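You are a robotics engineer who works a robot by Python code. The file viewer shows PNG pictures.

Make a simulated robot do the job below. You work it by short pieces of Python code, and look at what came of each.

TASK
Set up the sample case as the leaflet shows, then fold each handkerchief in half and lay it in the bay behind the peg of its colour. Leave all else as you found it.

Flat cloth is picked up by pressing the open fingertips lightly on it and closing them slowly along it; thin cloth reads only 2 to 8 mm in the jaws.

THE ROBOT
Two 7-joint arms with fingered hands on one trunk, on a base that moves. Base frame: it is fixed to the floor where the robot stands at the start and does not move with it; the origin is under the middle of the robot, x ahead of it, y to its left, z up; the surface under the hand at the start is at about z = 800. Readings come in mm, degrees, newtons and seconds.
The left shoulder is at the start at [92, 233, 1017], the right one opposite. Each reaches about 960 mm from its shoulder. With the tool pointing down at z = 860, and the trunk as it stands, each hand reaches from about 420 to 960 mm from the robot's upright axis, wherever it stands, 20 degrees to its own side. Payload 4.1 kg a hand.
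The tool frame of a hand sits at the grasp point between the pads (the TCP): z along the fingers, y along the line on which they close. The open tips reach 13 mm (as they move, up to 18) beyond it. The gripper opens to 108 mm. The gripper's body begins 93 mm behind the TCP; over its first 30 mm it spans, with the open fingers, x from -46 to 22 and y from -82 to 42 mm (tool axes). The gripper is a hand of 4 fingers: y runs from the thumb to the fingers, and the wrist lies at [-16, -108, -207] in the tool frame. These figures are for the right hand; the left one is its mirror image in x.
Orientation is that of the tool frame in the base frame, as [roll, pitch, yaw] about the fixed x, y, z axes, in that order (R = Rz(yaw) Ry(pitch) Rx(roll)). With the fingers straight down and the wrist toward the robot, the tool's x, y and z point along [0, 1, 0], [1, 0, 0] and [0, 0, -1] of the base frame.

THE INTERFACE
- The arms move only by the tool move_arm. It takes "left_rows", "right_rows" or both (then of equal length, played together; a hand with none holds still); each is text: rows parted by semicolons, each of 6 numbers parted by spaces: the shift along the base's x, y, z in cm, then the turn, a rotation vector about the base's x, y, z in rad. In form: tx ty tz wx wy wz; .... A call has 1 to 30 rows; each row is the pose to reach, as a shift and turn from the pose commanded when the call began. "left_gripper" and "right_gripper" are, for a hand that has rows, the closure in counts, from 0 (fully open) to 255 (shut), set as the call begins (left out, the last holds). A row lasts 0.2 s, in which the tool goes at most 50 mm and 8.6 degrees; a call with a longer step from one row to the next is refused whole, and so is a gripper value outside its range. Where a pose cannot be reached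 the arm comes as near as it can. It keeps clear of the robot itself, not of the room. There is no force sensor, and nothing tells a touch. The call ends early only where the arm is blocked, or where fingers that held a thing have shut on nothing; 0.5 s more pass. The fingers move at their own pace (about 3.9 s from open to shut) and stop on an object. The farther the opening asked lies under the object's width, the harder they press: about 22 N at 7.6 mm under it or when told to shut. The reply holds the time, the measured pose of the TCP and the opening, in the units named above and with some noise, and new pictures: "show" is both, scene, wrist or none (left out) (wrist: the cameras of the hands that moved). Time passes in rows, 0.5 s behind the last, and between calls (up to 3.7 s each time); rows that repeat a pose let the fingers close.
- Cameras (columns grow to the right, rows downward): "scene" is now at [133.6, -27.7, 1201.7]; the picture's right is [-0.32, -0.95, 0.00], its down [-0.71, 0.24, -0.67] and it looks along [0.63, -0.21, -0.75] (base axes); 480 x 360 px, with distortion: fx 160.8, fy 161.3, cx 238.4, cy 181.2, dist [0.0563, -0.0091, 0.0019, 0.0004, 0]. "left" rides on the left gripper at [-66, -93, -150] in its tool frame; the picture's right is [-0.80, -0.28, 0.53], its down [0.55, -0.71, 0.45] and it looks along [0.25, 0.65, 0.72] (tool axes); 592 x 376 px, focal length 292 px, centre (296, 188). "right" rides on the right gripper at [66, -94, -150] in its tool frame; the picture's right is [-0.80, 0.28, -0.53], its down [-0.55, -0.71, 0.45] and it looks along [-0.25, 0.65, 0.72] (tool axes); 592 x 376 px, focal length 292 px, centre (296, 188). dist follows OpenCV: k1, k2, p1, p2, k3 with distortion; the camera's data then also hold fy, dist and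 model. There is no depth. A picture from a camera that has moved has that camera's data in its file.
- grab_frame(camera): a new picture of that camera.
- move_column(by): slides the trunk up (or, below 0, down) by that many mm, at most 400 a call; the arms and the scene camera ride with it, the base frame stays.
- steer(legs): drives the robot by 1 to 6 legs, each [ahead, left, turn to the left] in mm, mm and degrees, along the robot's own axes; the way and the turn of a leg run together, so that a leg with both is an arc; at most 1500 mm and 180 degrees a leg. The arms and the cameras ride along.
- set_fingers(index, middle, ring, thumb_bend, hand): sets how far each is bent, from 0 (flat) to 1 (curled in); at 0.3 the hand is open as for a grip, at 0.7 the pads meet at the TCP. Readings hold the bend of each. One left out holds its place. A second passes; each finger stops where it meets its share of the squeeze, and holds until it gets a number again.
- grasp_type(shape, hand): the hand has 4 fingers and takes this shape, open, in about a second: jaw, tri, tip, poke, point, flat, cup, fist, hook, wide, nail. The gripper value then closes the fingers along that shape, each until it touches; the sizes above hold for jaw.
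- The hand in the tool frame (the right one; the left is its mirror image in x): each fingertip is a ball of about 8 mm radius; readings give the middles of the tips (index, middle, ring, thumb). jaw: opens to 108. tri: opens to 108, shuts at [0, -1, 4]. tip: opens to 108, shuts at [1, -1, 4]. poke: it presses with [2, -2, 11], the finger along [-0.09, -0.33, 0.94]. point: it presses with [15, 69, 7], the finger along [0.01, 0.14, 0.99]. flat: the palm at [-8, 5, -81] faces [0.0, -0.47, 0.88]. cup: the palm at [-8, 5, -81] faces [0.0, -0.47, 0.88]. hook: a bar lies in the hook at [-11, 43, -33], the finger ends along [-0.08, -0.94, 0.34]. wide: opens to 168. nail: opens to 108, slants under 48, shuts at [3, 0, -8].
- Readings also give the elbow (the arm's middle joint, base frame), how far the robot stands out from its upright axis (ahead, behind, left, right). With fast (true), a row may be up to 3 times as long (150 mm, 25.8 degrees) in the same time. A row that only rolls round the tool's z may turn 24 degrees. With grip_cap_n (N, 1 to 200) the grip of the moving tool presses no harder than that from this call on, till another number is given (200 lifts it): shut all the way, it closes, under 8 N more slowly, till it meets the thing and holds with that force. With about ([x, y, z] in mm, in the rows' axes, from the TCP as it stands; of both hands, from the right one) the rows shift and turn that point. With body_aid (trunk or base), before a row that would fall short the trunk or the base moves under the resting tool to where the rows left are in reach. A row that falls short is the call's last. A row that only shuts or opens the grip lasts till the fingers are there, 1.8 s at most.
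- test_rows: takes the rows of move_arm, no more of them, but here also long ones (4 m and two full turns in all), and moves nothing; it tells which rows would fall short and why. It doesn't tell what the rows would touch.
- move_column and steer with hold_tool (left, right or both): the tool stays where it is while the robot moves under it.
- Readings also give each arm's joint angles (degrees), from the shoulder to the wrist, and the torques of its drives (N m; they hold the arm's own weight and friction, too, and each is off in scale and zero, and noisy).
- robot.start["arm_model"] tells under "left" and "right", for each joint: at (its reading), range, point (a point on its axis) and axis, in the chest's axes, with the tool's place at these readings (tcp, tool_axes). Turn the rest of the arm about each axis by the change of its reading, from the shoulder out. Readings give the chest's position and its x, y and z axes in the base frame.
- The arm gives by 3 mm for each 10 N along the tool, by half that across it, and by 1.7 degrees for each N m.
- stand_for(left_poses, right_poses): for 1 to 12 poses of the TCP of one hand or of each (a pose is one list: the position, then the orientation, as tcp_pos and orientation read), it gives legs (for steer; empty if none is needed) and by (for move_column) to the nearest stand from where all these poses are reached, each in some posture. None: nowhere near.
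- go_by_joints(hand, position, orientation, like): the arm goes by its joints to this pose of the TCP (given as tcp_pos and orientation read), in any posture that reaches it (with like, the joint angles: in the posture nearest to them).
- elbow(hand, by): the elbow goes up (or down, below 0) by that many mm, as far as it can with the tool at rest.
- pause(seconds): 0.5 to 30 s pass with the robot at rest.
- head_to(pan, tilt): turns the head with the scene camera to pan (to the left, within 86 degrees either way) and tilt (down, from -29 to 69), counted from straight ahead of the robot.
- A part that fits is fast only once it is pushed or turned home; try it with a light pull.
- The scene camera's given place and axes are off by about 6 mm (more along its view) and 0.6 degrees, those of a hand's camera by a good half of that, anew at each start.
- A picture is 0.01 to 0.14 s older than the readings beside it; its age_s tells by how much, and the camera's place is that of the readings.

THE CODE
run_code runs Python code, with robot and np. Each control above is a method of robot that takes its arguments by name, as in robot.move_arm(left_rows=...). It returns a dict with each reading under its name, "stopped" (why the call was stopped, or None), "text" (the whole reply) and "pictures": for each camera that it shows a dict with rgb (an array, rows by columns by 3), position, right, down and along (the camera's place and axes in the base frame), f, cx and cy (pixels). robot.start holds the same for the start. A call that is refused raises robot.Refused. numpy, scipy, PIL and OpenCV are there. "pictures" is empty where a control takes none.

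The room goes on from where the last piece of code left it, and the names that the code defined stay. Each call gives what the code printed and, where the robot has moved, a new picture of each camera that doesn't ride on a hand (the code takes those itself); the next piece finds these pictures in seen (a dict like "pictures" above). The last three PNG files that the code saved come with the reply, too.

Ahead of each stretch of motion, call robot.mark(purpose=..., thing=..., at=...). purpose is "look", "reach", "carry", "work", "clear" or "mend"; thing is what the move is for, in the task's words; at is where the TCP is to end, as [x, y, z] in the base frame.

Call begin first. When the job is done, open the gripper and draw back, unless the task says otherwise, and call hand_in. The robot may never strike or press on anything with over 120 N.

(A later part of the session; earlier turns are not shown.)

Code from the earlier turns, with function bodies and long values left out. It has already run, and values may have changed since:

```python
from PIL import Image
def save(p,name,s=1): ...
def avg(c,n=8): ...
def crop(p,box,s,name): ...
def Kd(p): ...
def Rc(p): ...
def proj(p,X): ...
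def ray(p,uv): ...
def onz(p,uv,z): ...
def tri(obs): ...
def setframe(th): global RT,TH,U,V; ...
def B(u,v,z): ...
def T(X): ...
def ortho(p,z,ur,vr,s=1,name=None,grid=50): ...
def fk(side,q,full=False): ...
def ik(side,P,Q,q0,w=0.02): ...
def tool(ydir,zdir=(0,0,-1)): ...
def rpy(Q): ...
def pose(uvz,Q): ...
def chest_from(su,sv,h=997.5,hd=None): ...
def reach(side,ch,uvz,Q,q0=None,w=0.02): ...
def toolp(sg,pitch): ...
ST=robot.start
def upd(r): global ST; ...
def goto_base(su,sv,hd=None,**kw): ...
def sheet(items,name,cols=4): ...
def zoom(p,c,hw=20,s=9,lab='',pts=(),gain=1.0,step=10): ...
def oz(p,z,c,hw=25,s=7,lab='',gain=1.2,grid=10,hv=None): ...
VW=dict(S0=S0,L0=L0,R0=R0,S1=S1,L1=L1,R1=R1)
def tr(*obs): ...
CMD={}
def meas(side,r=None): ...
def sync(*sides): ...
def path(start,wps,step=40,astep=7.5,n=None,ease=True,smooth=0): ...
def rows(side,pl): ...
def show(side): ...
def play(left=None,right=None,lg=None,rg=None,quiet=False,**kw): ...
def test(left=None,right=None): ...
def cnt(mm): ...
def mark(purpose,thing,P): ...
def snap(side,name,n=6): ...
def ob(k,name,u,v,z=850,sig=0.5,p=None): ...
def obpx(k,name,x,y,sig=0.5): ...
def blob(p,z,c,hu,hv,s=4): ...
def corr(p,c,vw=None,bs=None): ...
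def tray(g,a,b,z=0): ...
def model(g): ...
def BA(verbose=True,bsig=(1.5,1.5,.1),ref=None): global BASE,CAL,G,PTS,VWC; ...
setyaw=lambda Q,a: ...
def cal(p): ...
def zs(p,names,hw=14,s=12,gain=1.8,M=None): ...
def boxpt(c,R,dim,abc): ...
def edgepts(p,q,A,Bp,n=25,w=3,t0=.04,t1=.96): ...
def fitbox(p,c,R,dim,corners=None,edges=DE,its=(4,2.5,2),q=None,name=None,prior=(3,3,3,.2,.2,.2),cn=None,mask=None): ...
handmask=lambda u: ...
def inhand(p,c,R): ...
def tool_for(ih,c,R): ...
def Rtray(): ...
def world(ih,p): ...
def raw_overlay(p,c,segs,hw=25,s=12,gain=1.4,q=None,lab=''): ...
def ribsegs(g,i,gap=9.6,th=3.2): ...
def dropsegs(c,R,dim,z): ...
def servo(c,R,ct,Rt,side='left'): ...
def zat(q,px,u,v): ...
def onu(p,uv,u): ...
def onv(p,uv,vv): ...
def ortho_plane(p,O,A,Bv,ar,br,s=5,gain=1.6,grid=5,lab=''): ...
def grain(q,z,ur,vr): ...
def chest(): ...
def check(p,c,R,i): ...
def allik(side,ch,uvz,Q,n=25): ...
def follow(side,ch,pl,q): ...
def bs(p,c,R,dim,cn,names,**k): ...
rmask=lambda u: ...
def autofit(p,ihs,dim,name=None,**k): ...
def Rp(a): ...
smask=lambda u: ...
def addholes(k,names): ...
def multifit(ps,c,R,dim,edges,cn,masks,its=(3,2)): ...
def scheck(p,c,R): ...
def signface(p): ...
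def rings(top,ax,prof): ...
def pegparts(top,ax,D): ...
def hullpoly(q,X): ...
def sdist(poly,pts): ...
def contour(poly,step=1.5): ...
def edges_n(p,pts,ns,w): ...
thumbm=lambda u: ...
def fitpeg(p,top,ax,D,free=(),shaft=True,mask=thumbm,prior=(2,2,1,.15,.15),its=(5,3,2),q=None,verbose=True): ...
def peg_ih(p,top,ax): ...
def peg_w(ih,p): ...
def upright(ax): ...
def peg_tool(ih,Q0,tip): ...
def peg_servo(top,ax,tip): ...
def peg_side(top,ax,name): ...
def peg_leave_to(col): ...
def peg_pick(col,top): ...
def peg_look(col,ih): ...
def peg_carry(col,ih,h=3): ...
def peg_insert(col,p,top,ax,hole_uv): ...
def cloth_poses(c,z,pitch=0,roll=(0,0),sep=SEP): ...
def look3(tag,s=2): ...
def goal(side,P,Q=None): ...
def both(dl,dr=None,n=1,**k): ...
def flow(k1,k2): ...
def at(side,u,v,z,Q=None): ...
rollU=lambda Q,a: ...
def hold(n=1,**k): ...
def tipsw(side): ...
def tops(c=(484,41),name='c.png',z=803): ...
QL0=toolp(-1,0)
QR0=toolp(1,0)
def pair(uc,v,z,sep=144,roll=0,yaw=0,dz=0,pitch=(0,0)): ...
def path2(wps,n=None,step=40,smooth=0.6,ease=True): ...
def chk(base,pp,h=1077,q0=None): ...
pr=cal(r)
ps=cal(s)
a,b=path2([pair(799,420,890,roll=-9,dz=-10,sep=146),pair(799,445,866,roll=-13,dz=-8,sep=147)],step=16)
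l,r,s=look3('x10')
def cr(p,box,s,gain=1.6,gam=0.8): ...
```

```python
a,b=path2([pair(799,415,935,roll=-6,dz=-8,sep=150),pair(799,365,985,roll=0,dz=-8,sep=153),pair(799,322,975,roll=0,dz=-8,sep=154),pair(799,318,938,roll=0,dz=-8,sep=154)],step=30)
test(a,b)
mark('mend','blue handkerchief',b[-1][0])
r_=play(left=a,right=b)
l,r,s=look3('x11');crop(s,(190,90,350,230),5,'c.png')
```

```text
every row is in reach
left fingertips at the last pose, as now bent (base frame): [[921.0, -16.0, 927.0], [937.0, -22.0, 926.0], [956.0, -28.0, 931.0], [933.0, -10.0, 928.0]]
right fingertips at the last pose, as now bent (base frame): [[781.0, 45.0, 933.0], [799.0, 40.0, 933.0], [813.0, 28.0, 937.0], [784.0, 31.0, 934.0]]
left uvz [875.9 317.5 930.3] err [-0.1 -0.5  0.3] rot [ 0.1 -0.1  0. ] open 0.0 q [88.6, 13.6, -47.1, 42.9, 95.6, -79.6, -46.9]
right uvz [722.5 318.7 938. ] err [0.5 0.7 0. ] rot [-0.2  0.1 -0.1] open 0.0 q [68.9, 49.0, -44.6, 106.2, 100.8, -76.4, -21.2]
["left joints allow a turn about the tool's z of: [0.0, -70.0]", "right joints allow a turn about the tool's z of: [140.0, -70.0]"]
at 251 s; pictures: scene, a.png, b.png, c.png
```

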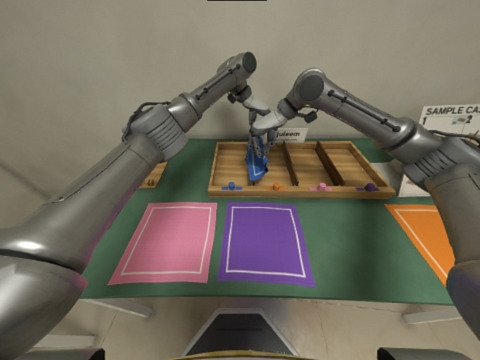

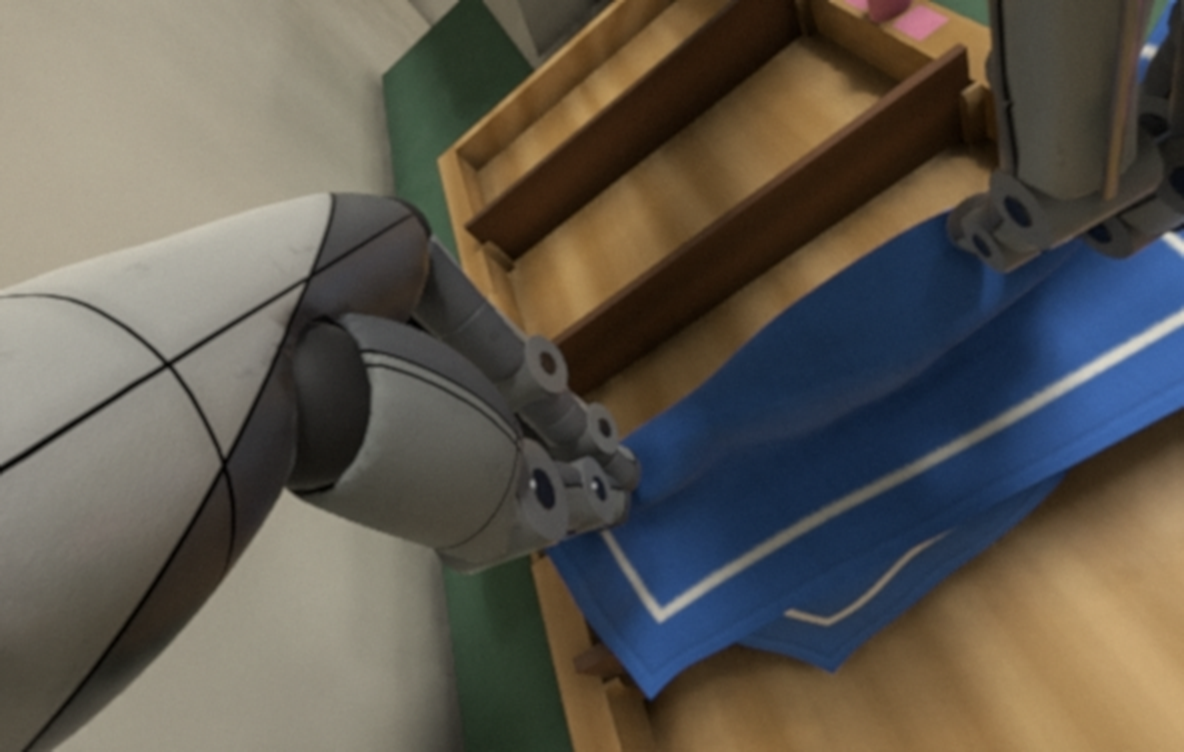

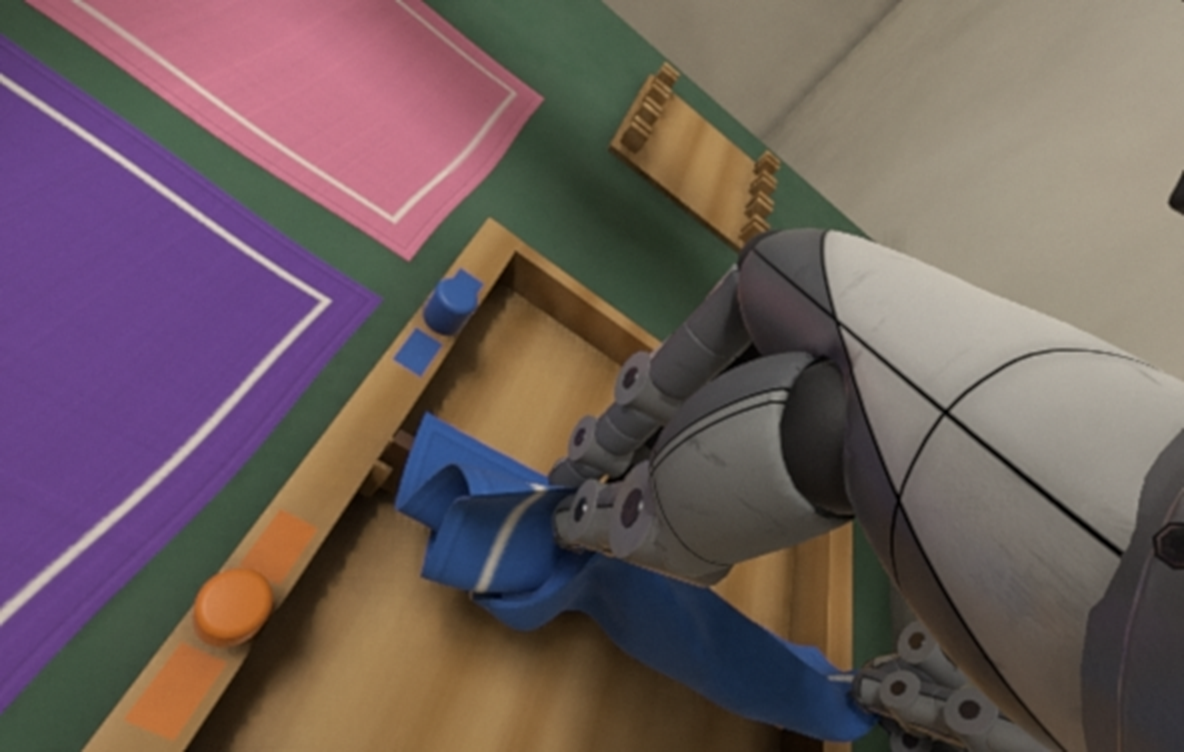

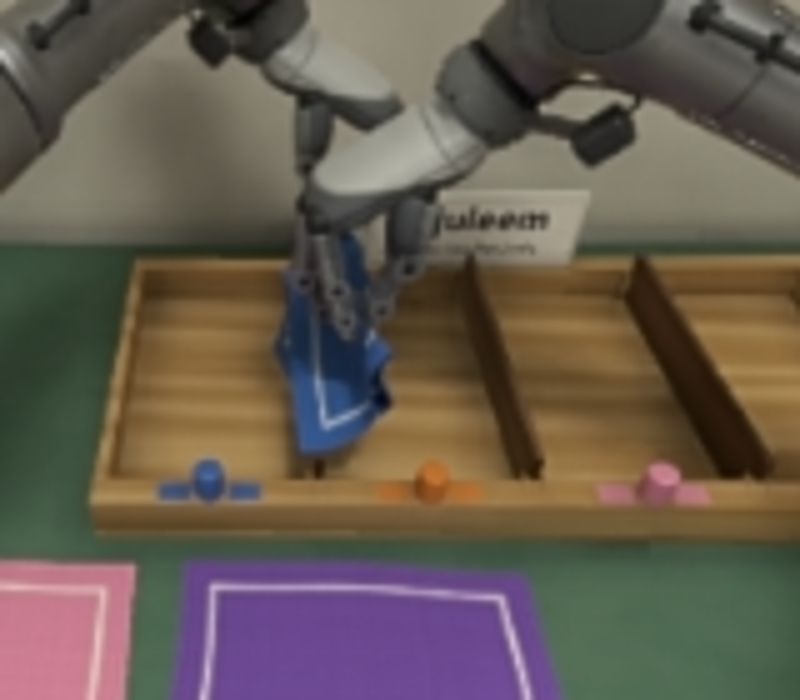

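```python
a,b=path2([pair(797,300,965,roll=0,dz=-8,sep=158),pair(795,288,985,roll=0,dz=-8,sep=162)],step=20)
test(a,b)
mark('mend','blue handkerchief',b[-1][0])
r_=play(left=a,right=b)
print(ST['left_fingertips'],ST['right_fingertips'],ST['left_joint torques'],ST['right_joint torques'])
l,r,s=look3('x12');crop(s,(190,90,350,230),5,'c.png')
```

```text
every row is in reach
left fingertips at the last pose, as now bent (base frame): [[912.0, -42.0, 974.0], [926.0, -51.0, 973.0], [946.0, -56.0, 978.0], [922.0, -39.0, 975.0]]
right fingertips at the last pose, as now bent (base frame): [[763.0, 19.0, 980.0], [781.0, 15.0, 980.0], [795.0, 3.0, 984.0], [766.0, 6.0, 981.0]]
left uvz [875.8 288.  977. ] err [-0.2 -0.   0. ] rot [ 0.1 -0.  -0. ] open 0.0 q [100.4, 3.7, -38.9, 17.7, 91.9, -84.2, -56.5]
right uvz [714.1 287.8 985.3] err [ 0.1 -0.2  0.3] rot [-0.1  0.1 -0.1] open 0.0 q [71.9, 53.9, -41.8, 106.6, 107.2, -79.4, -21.6]
["left joints allow a turn about the tool's z of: [0.0, 0.0]", "right joints allow a turn about the tool's z of: [120.0, -70.0]"]
[[-8.7, -0.2, 3.8], [6.7, 2.7, 4.9], [27.0, 0.8, -0.8], [-0.5, -5.3, 4.0]] [[7.7, 3.3, 5.0], [-9.7, 6.3, 5.4], [-26.2, 0.2, -0.1], [1.3, -7.4, 3.4]] [28.83, 13.36, 1.59, 3.97, -0.05, 0.47, 0.06] [22.96, 8.97, 9.46, -1.37, -0.41, 0.67, 0.06]
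at 254 s; pictures: scene, a.png, b.png, c.png
```

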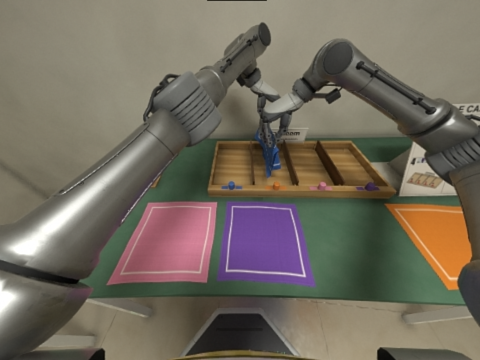

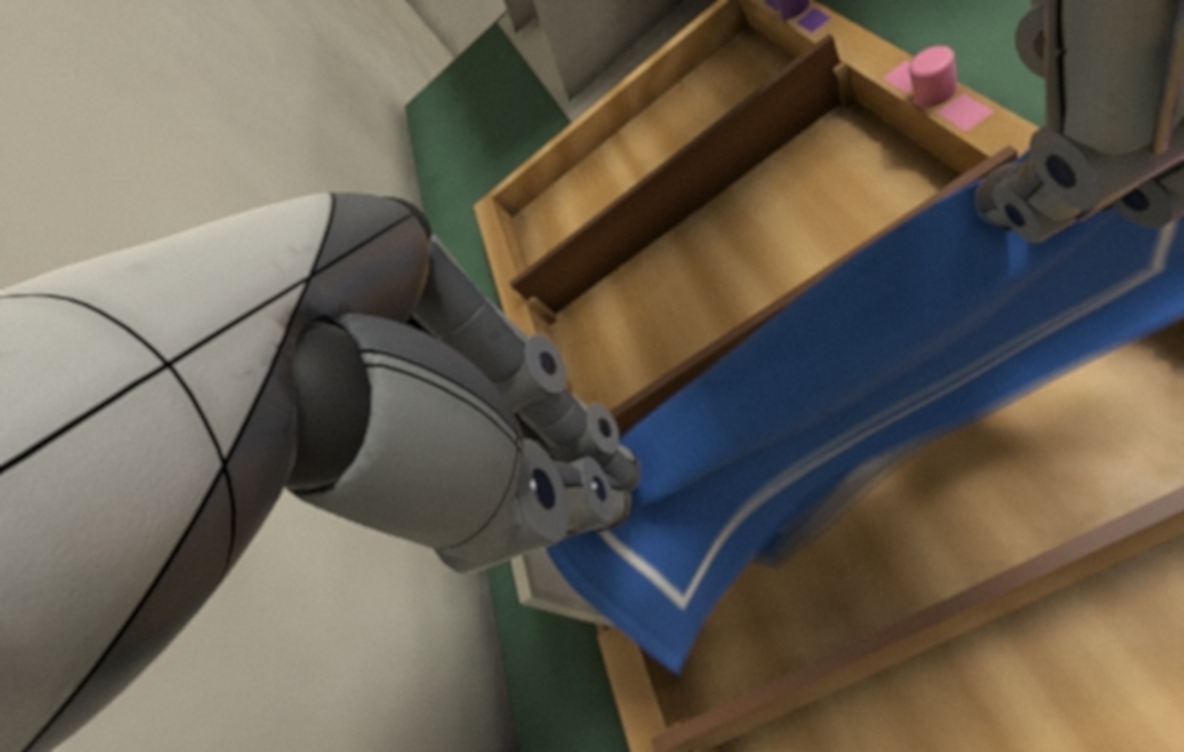

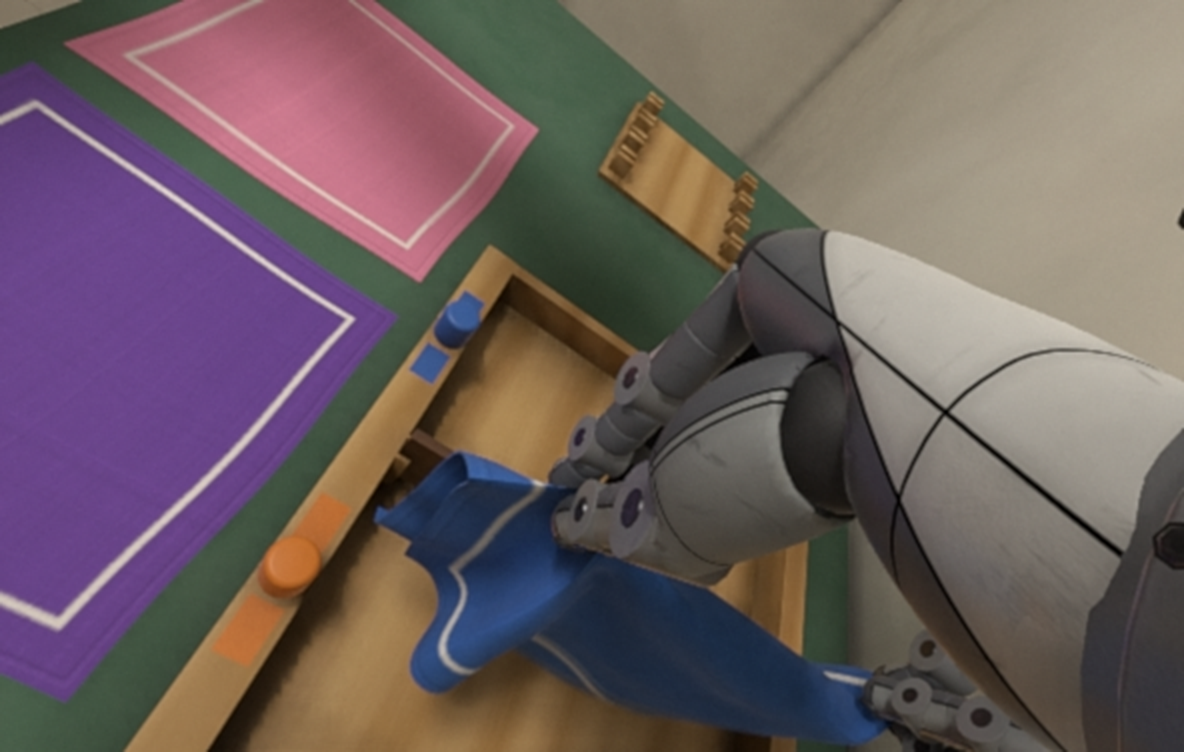

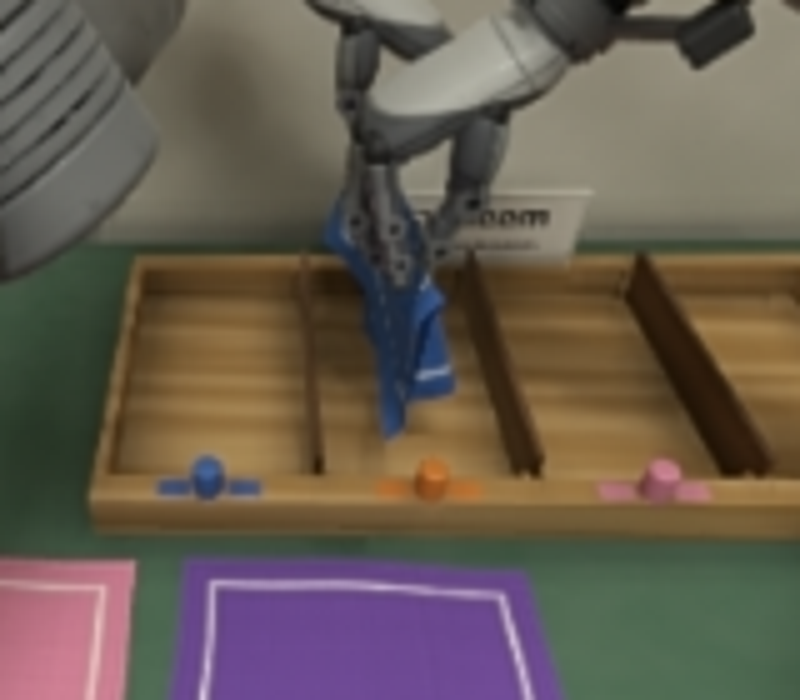

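```python
a,b=path2([pair(797,290,935,roll=-3,dz=-8,sep=160),pair(799,335,895,roll=-8,dz=-8,sep=160),pair(799,390,884,roll=-13,dz=-8,sep=160),pair(799,455,868,roll=-15,dz=-8,sep=160)],step=20)
test(a,b)
mark('carry','blue handkerchief',b[-1][0])
r_=play(left=a,right=b)
l,r,s=look3('x13');crop(s,(190,90,350,230),5,'c.png')
```

```text
every row is in reach
left fingertips at the last pose, as now bent (base frame): [[975.0, 112.0, 857.0], [988.0, 103.0, 857.0], [1008.0, 99.0, 861.0], [984.0, 115.0, 856.0]]
right fingertips at the last pose, as now bent (base frame): [[827.0, 171.0, 862.0], [845.0, 168.0, 862.0], [859.0, 157.0, 867.0], [830.0, 159.0, 866.0]]
left uvz [877.5 456.6 860.2] err [-1.5  1.6  0.2] rot [ 0.1  0.1 -0.2] open 0.0 q [68.1, 26.2, -30.4, 57.3, 96.9, -81.5, -57.5]
right uvz [718.7 454.7 867.7] err [-0.3 -0.3 -0.3] rot [ 0.1 -0.2 -0.1] open 0.0 q [77.6, 28.3, -60.0, 96.1, 85.8, -79.4, -9.4]
["left joints allow a turn about the tool's z of: [10.0, -80.0]", "right joints allow a turn about the tool's z of: [130.0, -70.0]"]
at 259 s; pictures: scene, a.png, b.png, c.png
```

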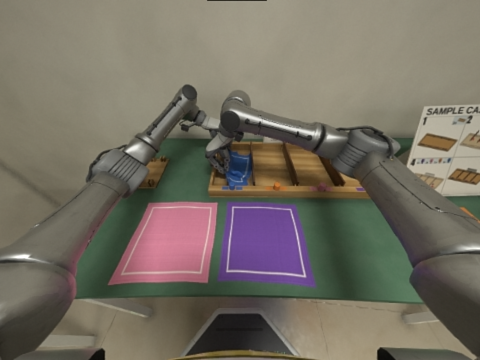

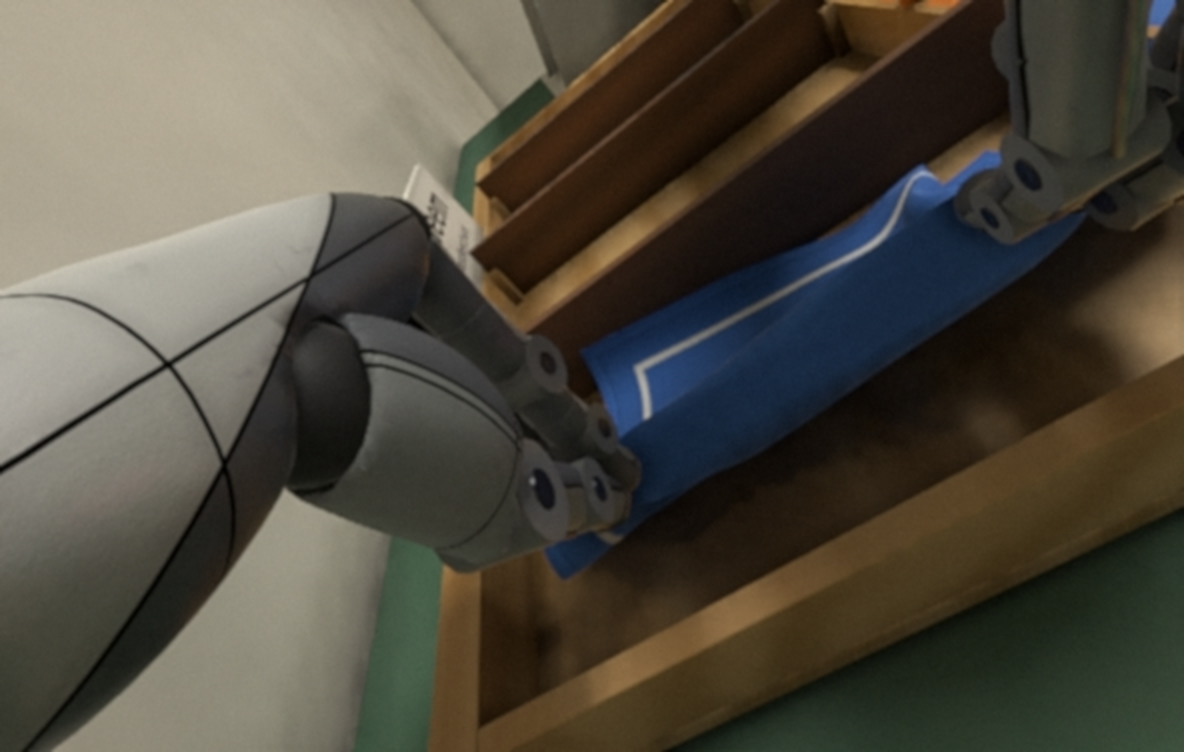

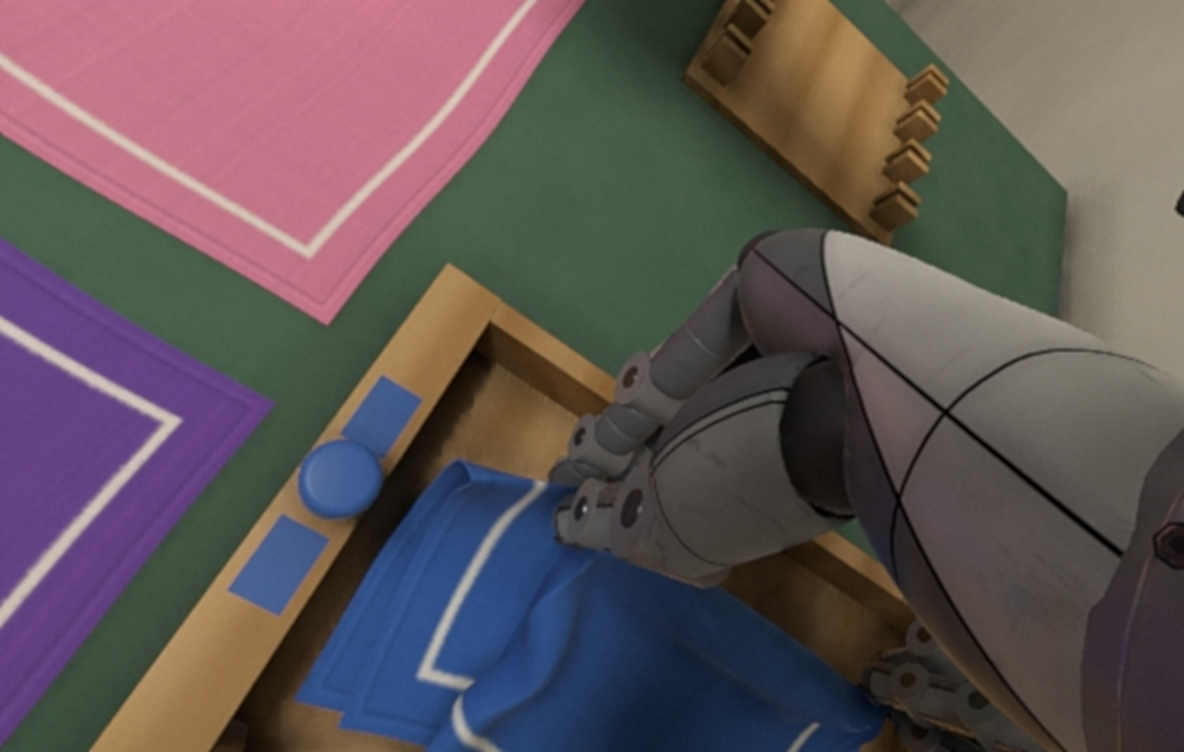

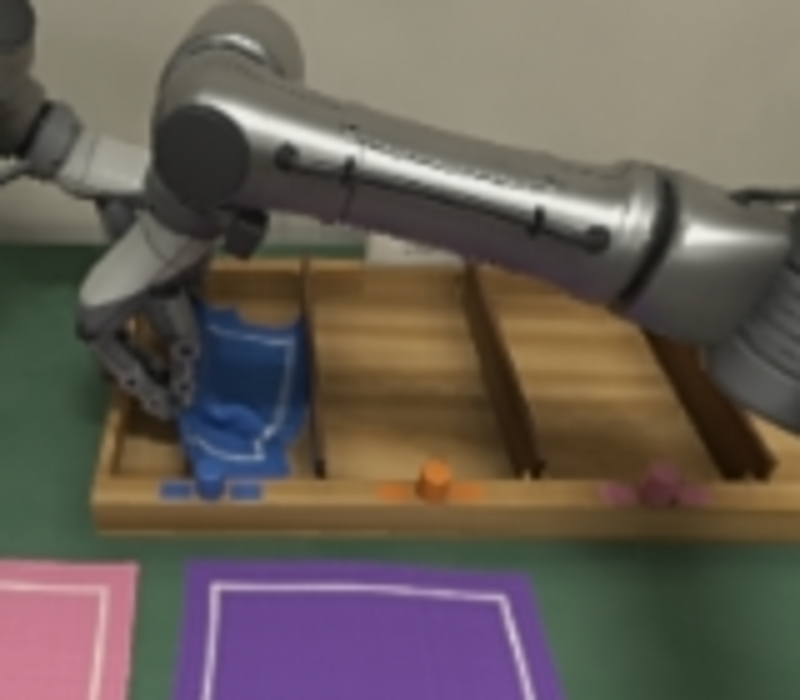

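```python
def bayv(vc,name='c.png',z=814,gain=1.8,ps=None):
    ps=ps or ((l,'L'),(r,'R'),(s,'S'))
    sheet([oz(cal(p),z,(799,vc),hw=150,hv=100,s=2.5,lab=n,gain=gain,grid=25) for p,n in ps],name,len(ps))
bayv(421)
```

```text
at 259 s; pictures: c.png
```

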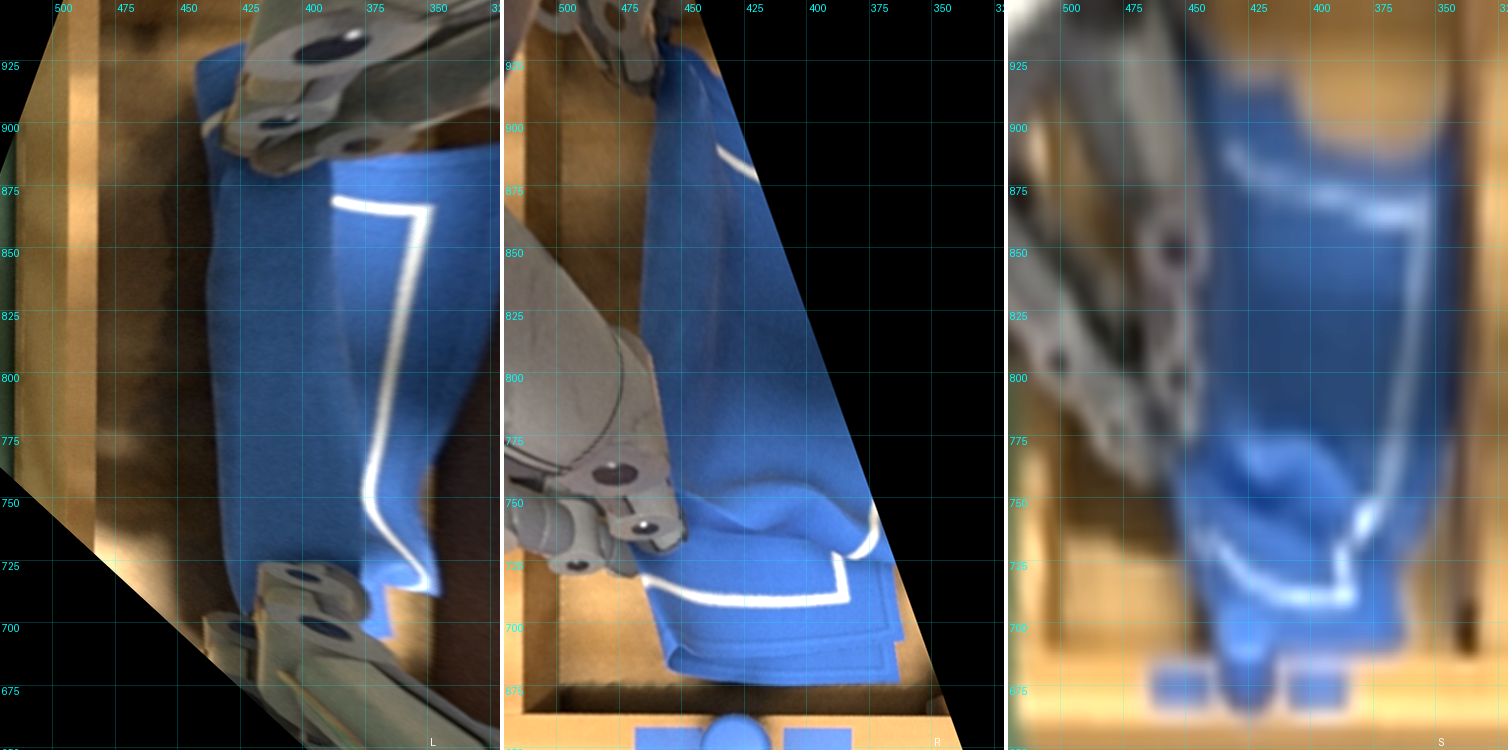

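```python
gl=(B(876,438,830),rollU(QL0,-15)); gr=(B(719,457,833),rollU(QR0,-7))
a=path(CMD['left'],[(B(877,452,842),gl[1]),gl],n=6,smooth=.5); b=path(CMD['right'],[gr],n=6)
mark('carry','blue handkerchief',gr[0])
r_=play(left=a,right=b)
l,r,s=look3('x14');bayv(421)
```

```text
left uvz [875.5 437.9 830.6] err [-0.5 -0.1  0.6] rot [ 0.2  0.1 -0.2] open 0.0 q [66.6, 23.8, -31.2, 56.4, 95.3, -79.3, -58.7]
right uvz [718.9 456.6 832.8] err [-0.1 -0.4 -0.2] rot [-0.2  0.2 -0.2] open 0.0 q [71.0, 29.7, -58.5, 98.0, 83.5, -72.3, -12.3]
["left joints allow a turn about the tool's z of: [10.0, -80.0]", "right joints allow a turn about the tool's z of: [130.0, -80.0]"]
at 261 s; pictures: scene, a.png, b.png, c.png
```

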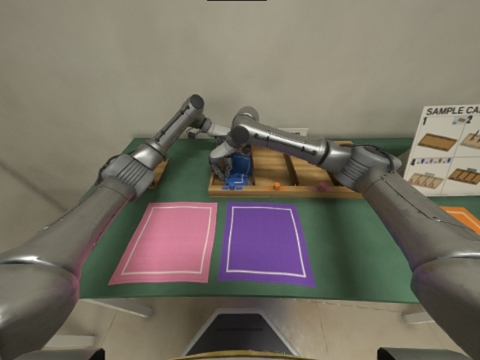

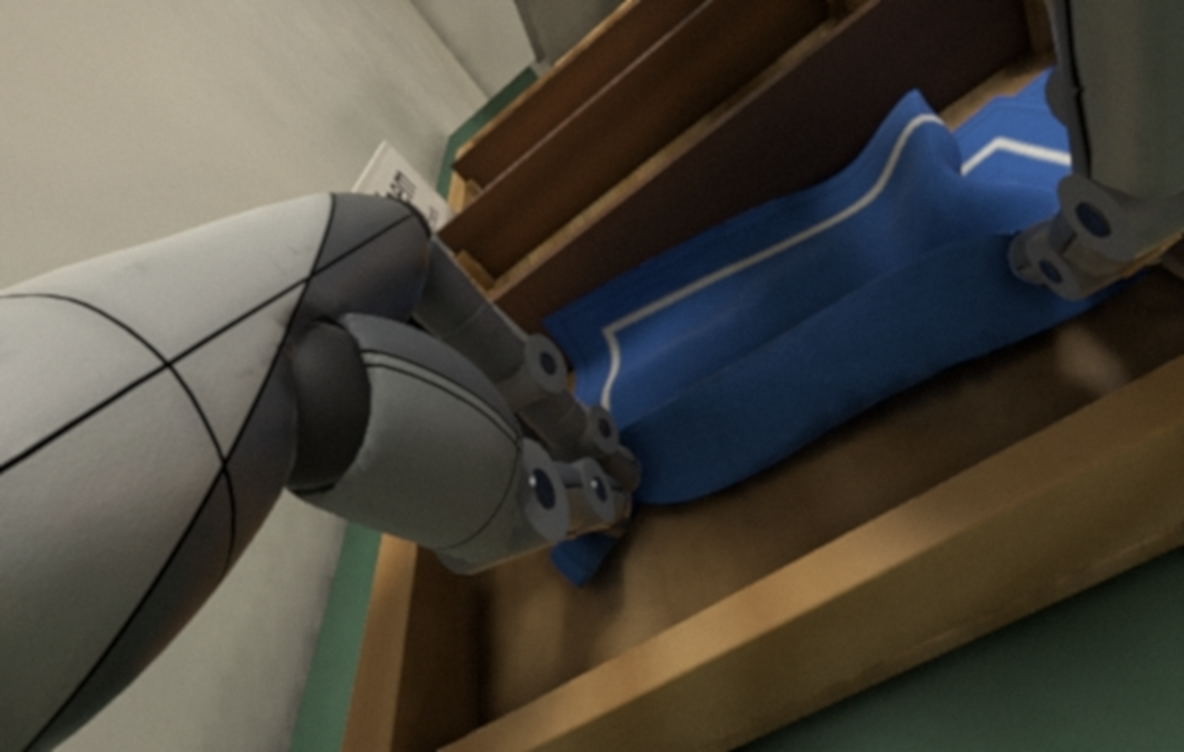

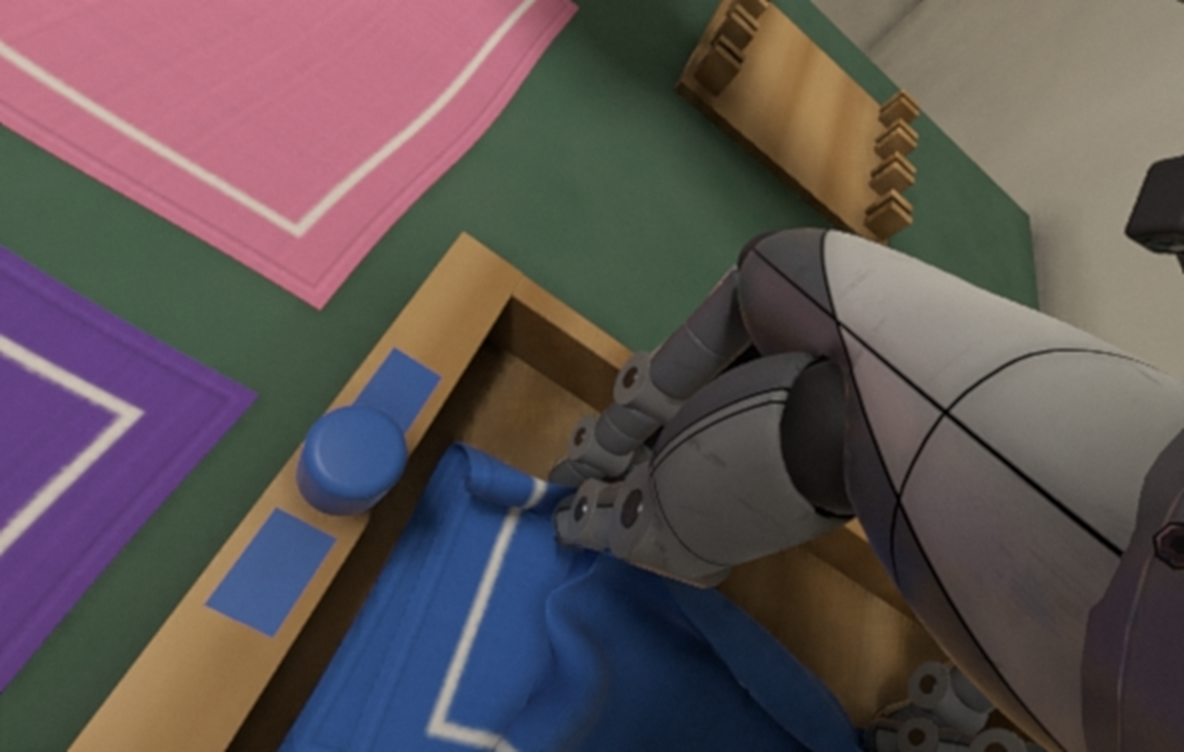

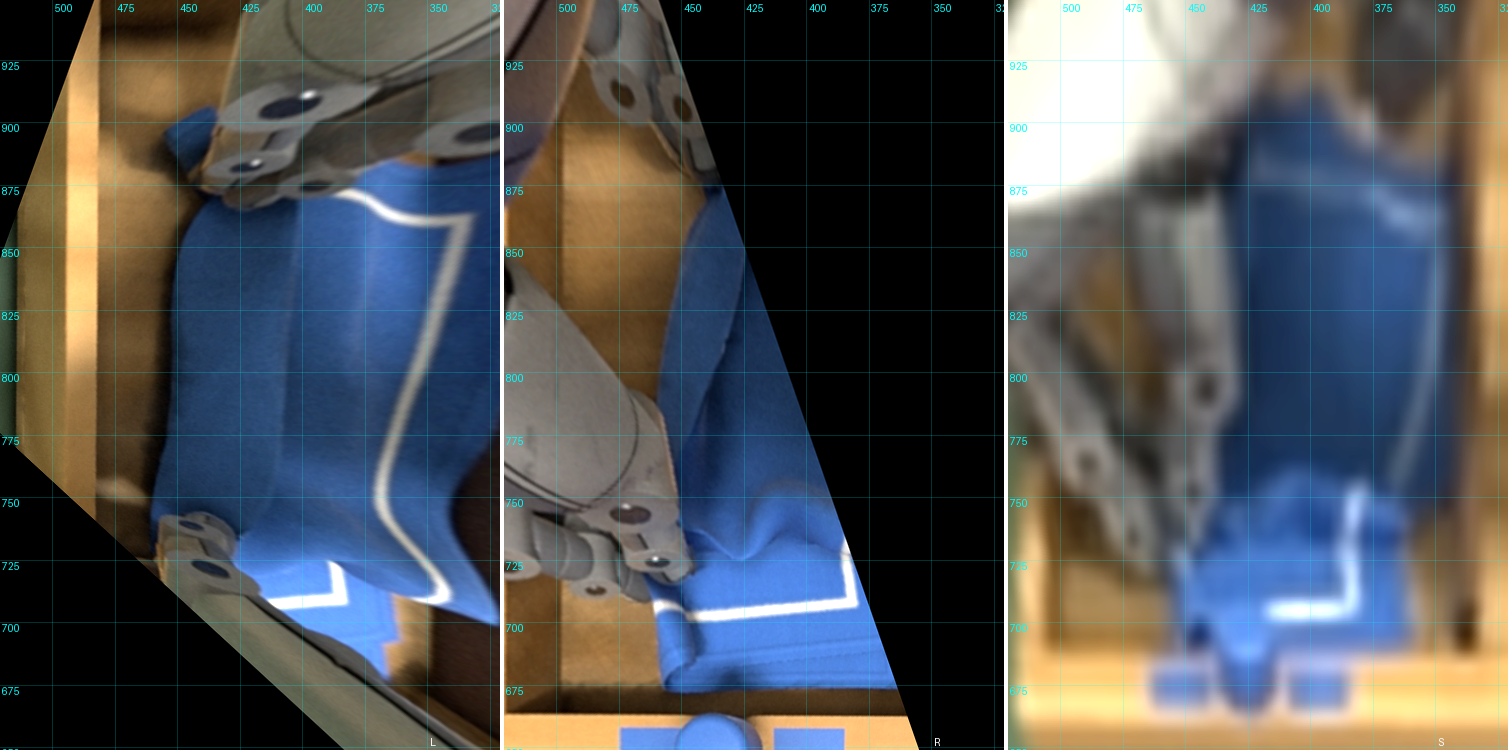

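```python
gl=(B(874,436,835),rollU(QL0,4))
mark('clear','blue handkerchief',gl[0])
r_=play(left=path(CMD['left'],[gl],n=8,ease=False),lg=cnt(50))
print(tipsw('left'))
l,r,s=look3('x15');bayv(421)
```

```text
left uvz [874.1 435.6 835.7] err [ 0.1 -0.4  0.7] rot [-0.2 -0.   0.1] open 49.9 q [72.9, 22.0, -40.8, 57.2, 85.5, -83.7, -49.1]
["left joints allow a turn about the tool's z of: [10.0, -50.0]"]
[[865.8 404.  828.4]
 [883.3 402.9 829.3]
 [902.1 402.7 833.4]
 [876.7 469.7 834.7]]
at 264 s; pictures: scene, a.png, b.png, c.png
```

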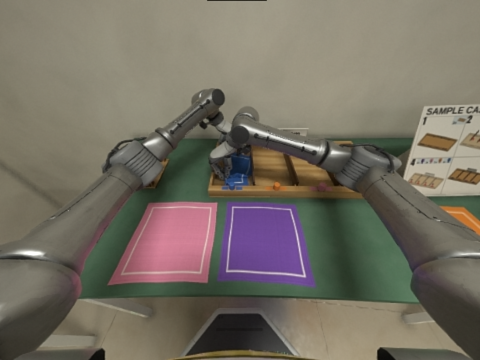

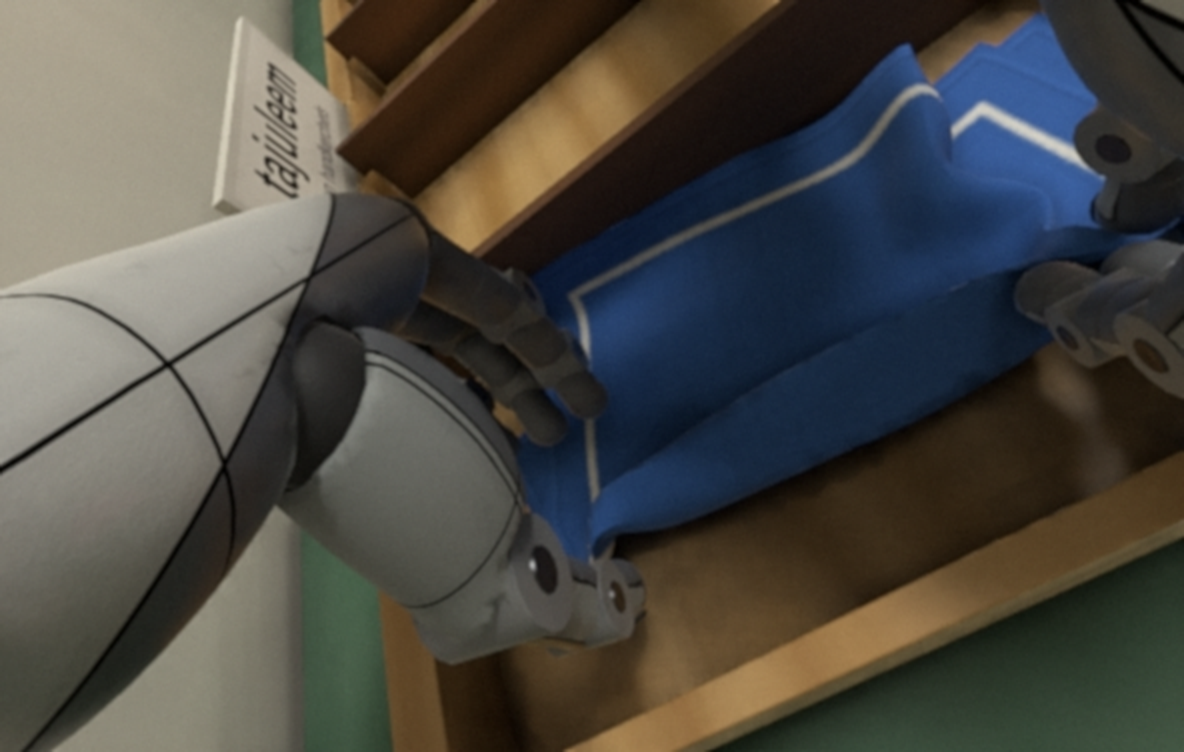

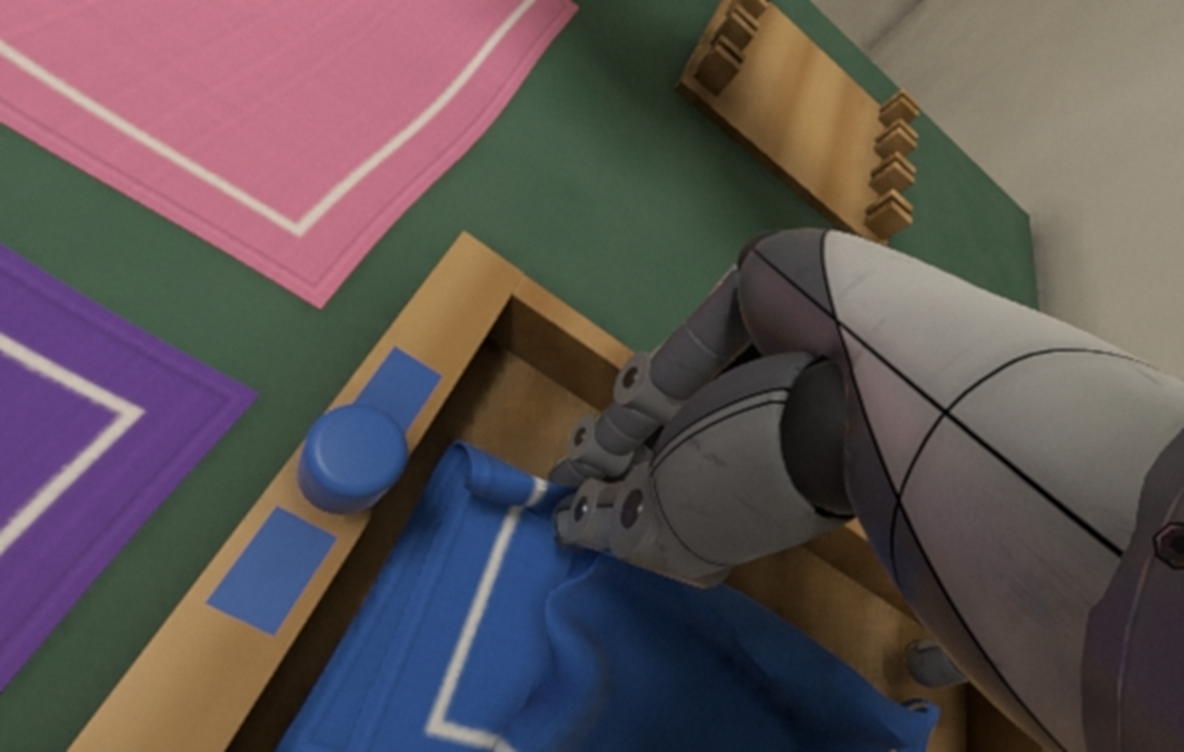

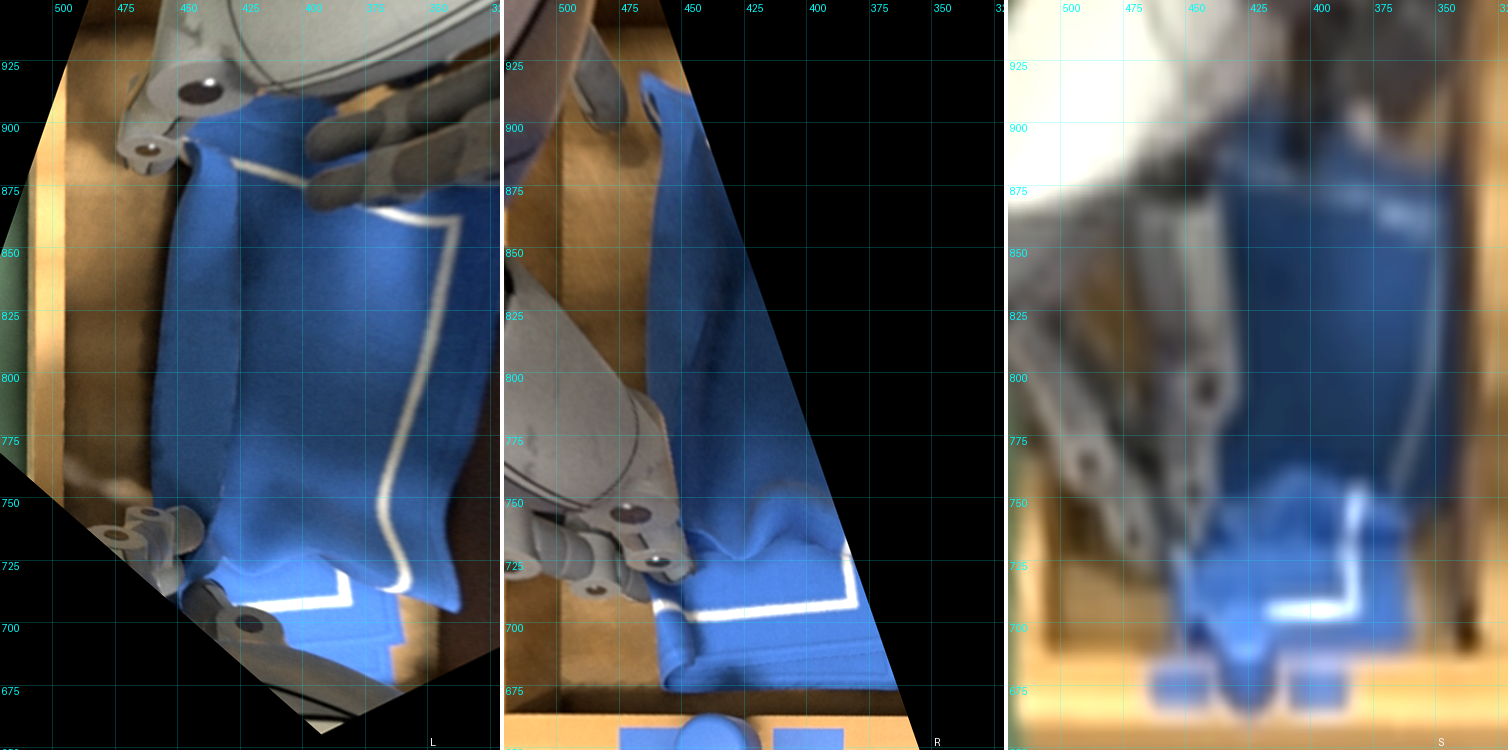

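```python
def tippose(side,k,uvz,Q,tips=None):
    t=np.array((tips if tips is not None else ST[side+'_fingertips'])[k]); return (B(*uvz)-Q@t,Q)
print(ST['left_fingertips'])
Q1=rollU(QL0,18);Q2=rollU(QL0,30)
w=[tippose('left',0,(856,396,827),Q1),tippose('left',0,(855,396,821),rollU(QL0,22))]
a=path(CMD['left'],w,n=5)
w2=[tippose('left',0,(862,417,821),Q2),tippose('left',0,(866,436,821),Q2)]
a2=path(a[-1],w2,n=8,ease=False)
for P,Q in (a[-1],a2[3],a2[-1]): print([T(P+Q@np.array(t)).round() for t in ST['left_fingertips']])
test(a+a2)
```

```text
[[-8.3, 32.0, 5.2], [9.2, 33.0, 4.2], [28.0, 33.0, 0.1], [2.7, -34.0, 3.3]]
[array([855., 396., 821.]), array([872., 395., 822.]), array([891., 393., 825.]), array([866., 456., 847.])]
[array([860., 411., 821.]), array([878., 410., 821.]), array([896., 408., 825.]), array([871., 469., 853.])]
[array([866., 436., 821.]), array([883., 435., 821.]), array([902., 433., 825.]), array([877., 492., 856.])]
every row is in reach
left fingertips at the last pose, as now bent (base frame): [[965.0, 96.0, 822.0], [980.0, 89.0, 822.0], [997.0, 80.0, 826.0], [995.0, 145.0, 856.0]]
at 264 s; pictures: scene
```

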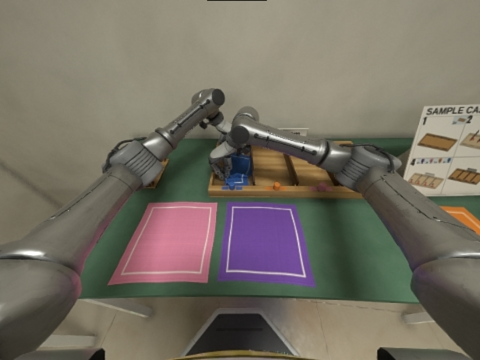

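```python
w=[tippose('left',0,(856,404,826),rollU(QL0,12)),tippose('left',0,(855,404,820.5),rollU(QL0,15))]
a=path(CMD['left'],w,n=4)
mark('mend','blue handkerchief',w[-1][0])
r_=play(left=a); print(tipsw('left'))
w2=[tippose('left',0,(860,420,820.5),rollU(QL0,24)),tippose('left',0,(864,436,820.5),rollU(QL0,30))]
a2=path(CMD['left'],w2,n=7,ease=False)
mark('mend','blue handkerchief',w2[-1][0])
r_=play(left=a2); print(tipsw('left'))
l,r,s=look3('x16');bayv(421)
```

```text
left uvz [863.  432.7 834.2] err [-0.3 -0.9  0.4] rot [-0.1 -0.   0.2] open 50.2 q [75.4, 20.2, -46.4, 58.7, 80.4, -87.6, -43.3]
["left joints allow a turn about the tool's z of: [10.0, -20.0]"]
[[854.8 403.1 820.9]
 [872.3 401.9 821.7]
 [891.1 400.9 825.6]
 [866.2 466.  839.4]]
left uvz [872.4 460.6 841.3] err [ 0.1 -0.5  0.3] rot [-0.1  0.1  0. ] open 50.2 q [81.2, 16.4, -53.4, 49.5, 75.7, -93.5, -45.2]
["left joints allow a turn about the tool's z of: [10.0, 0.0]"]
[[864.  435.5 820.9]
 [881.5 434.1 821.2]
 [900.3 432.1 824.7]
 [875.8 491.4 855. ]]
at 268 s; pictures: scene, a.png, b.png, c.png
```

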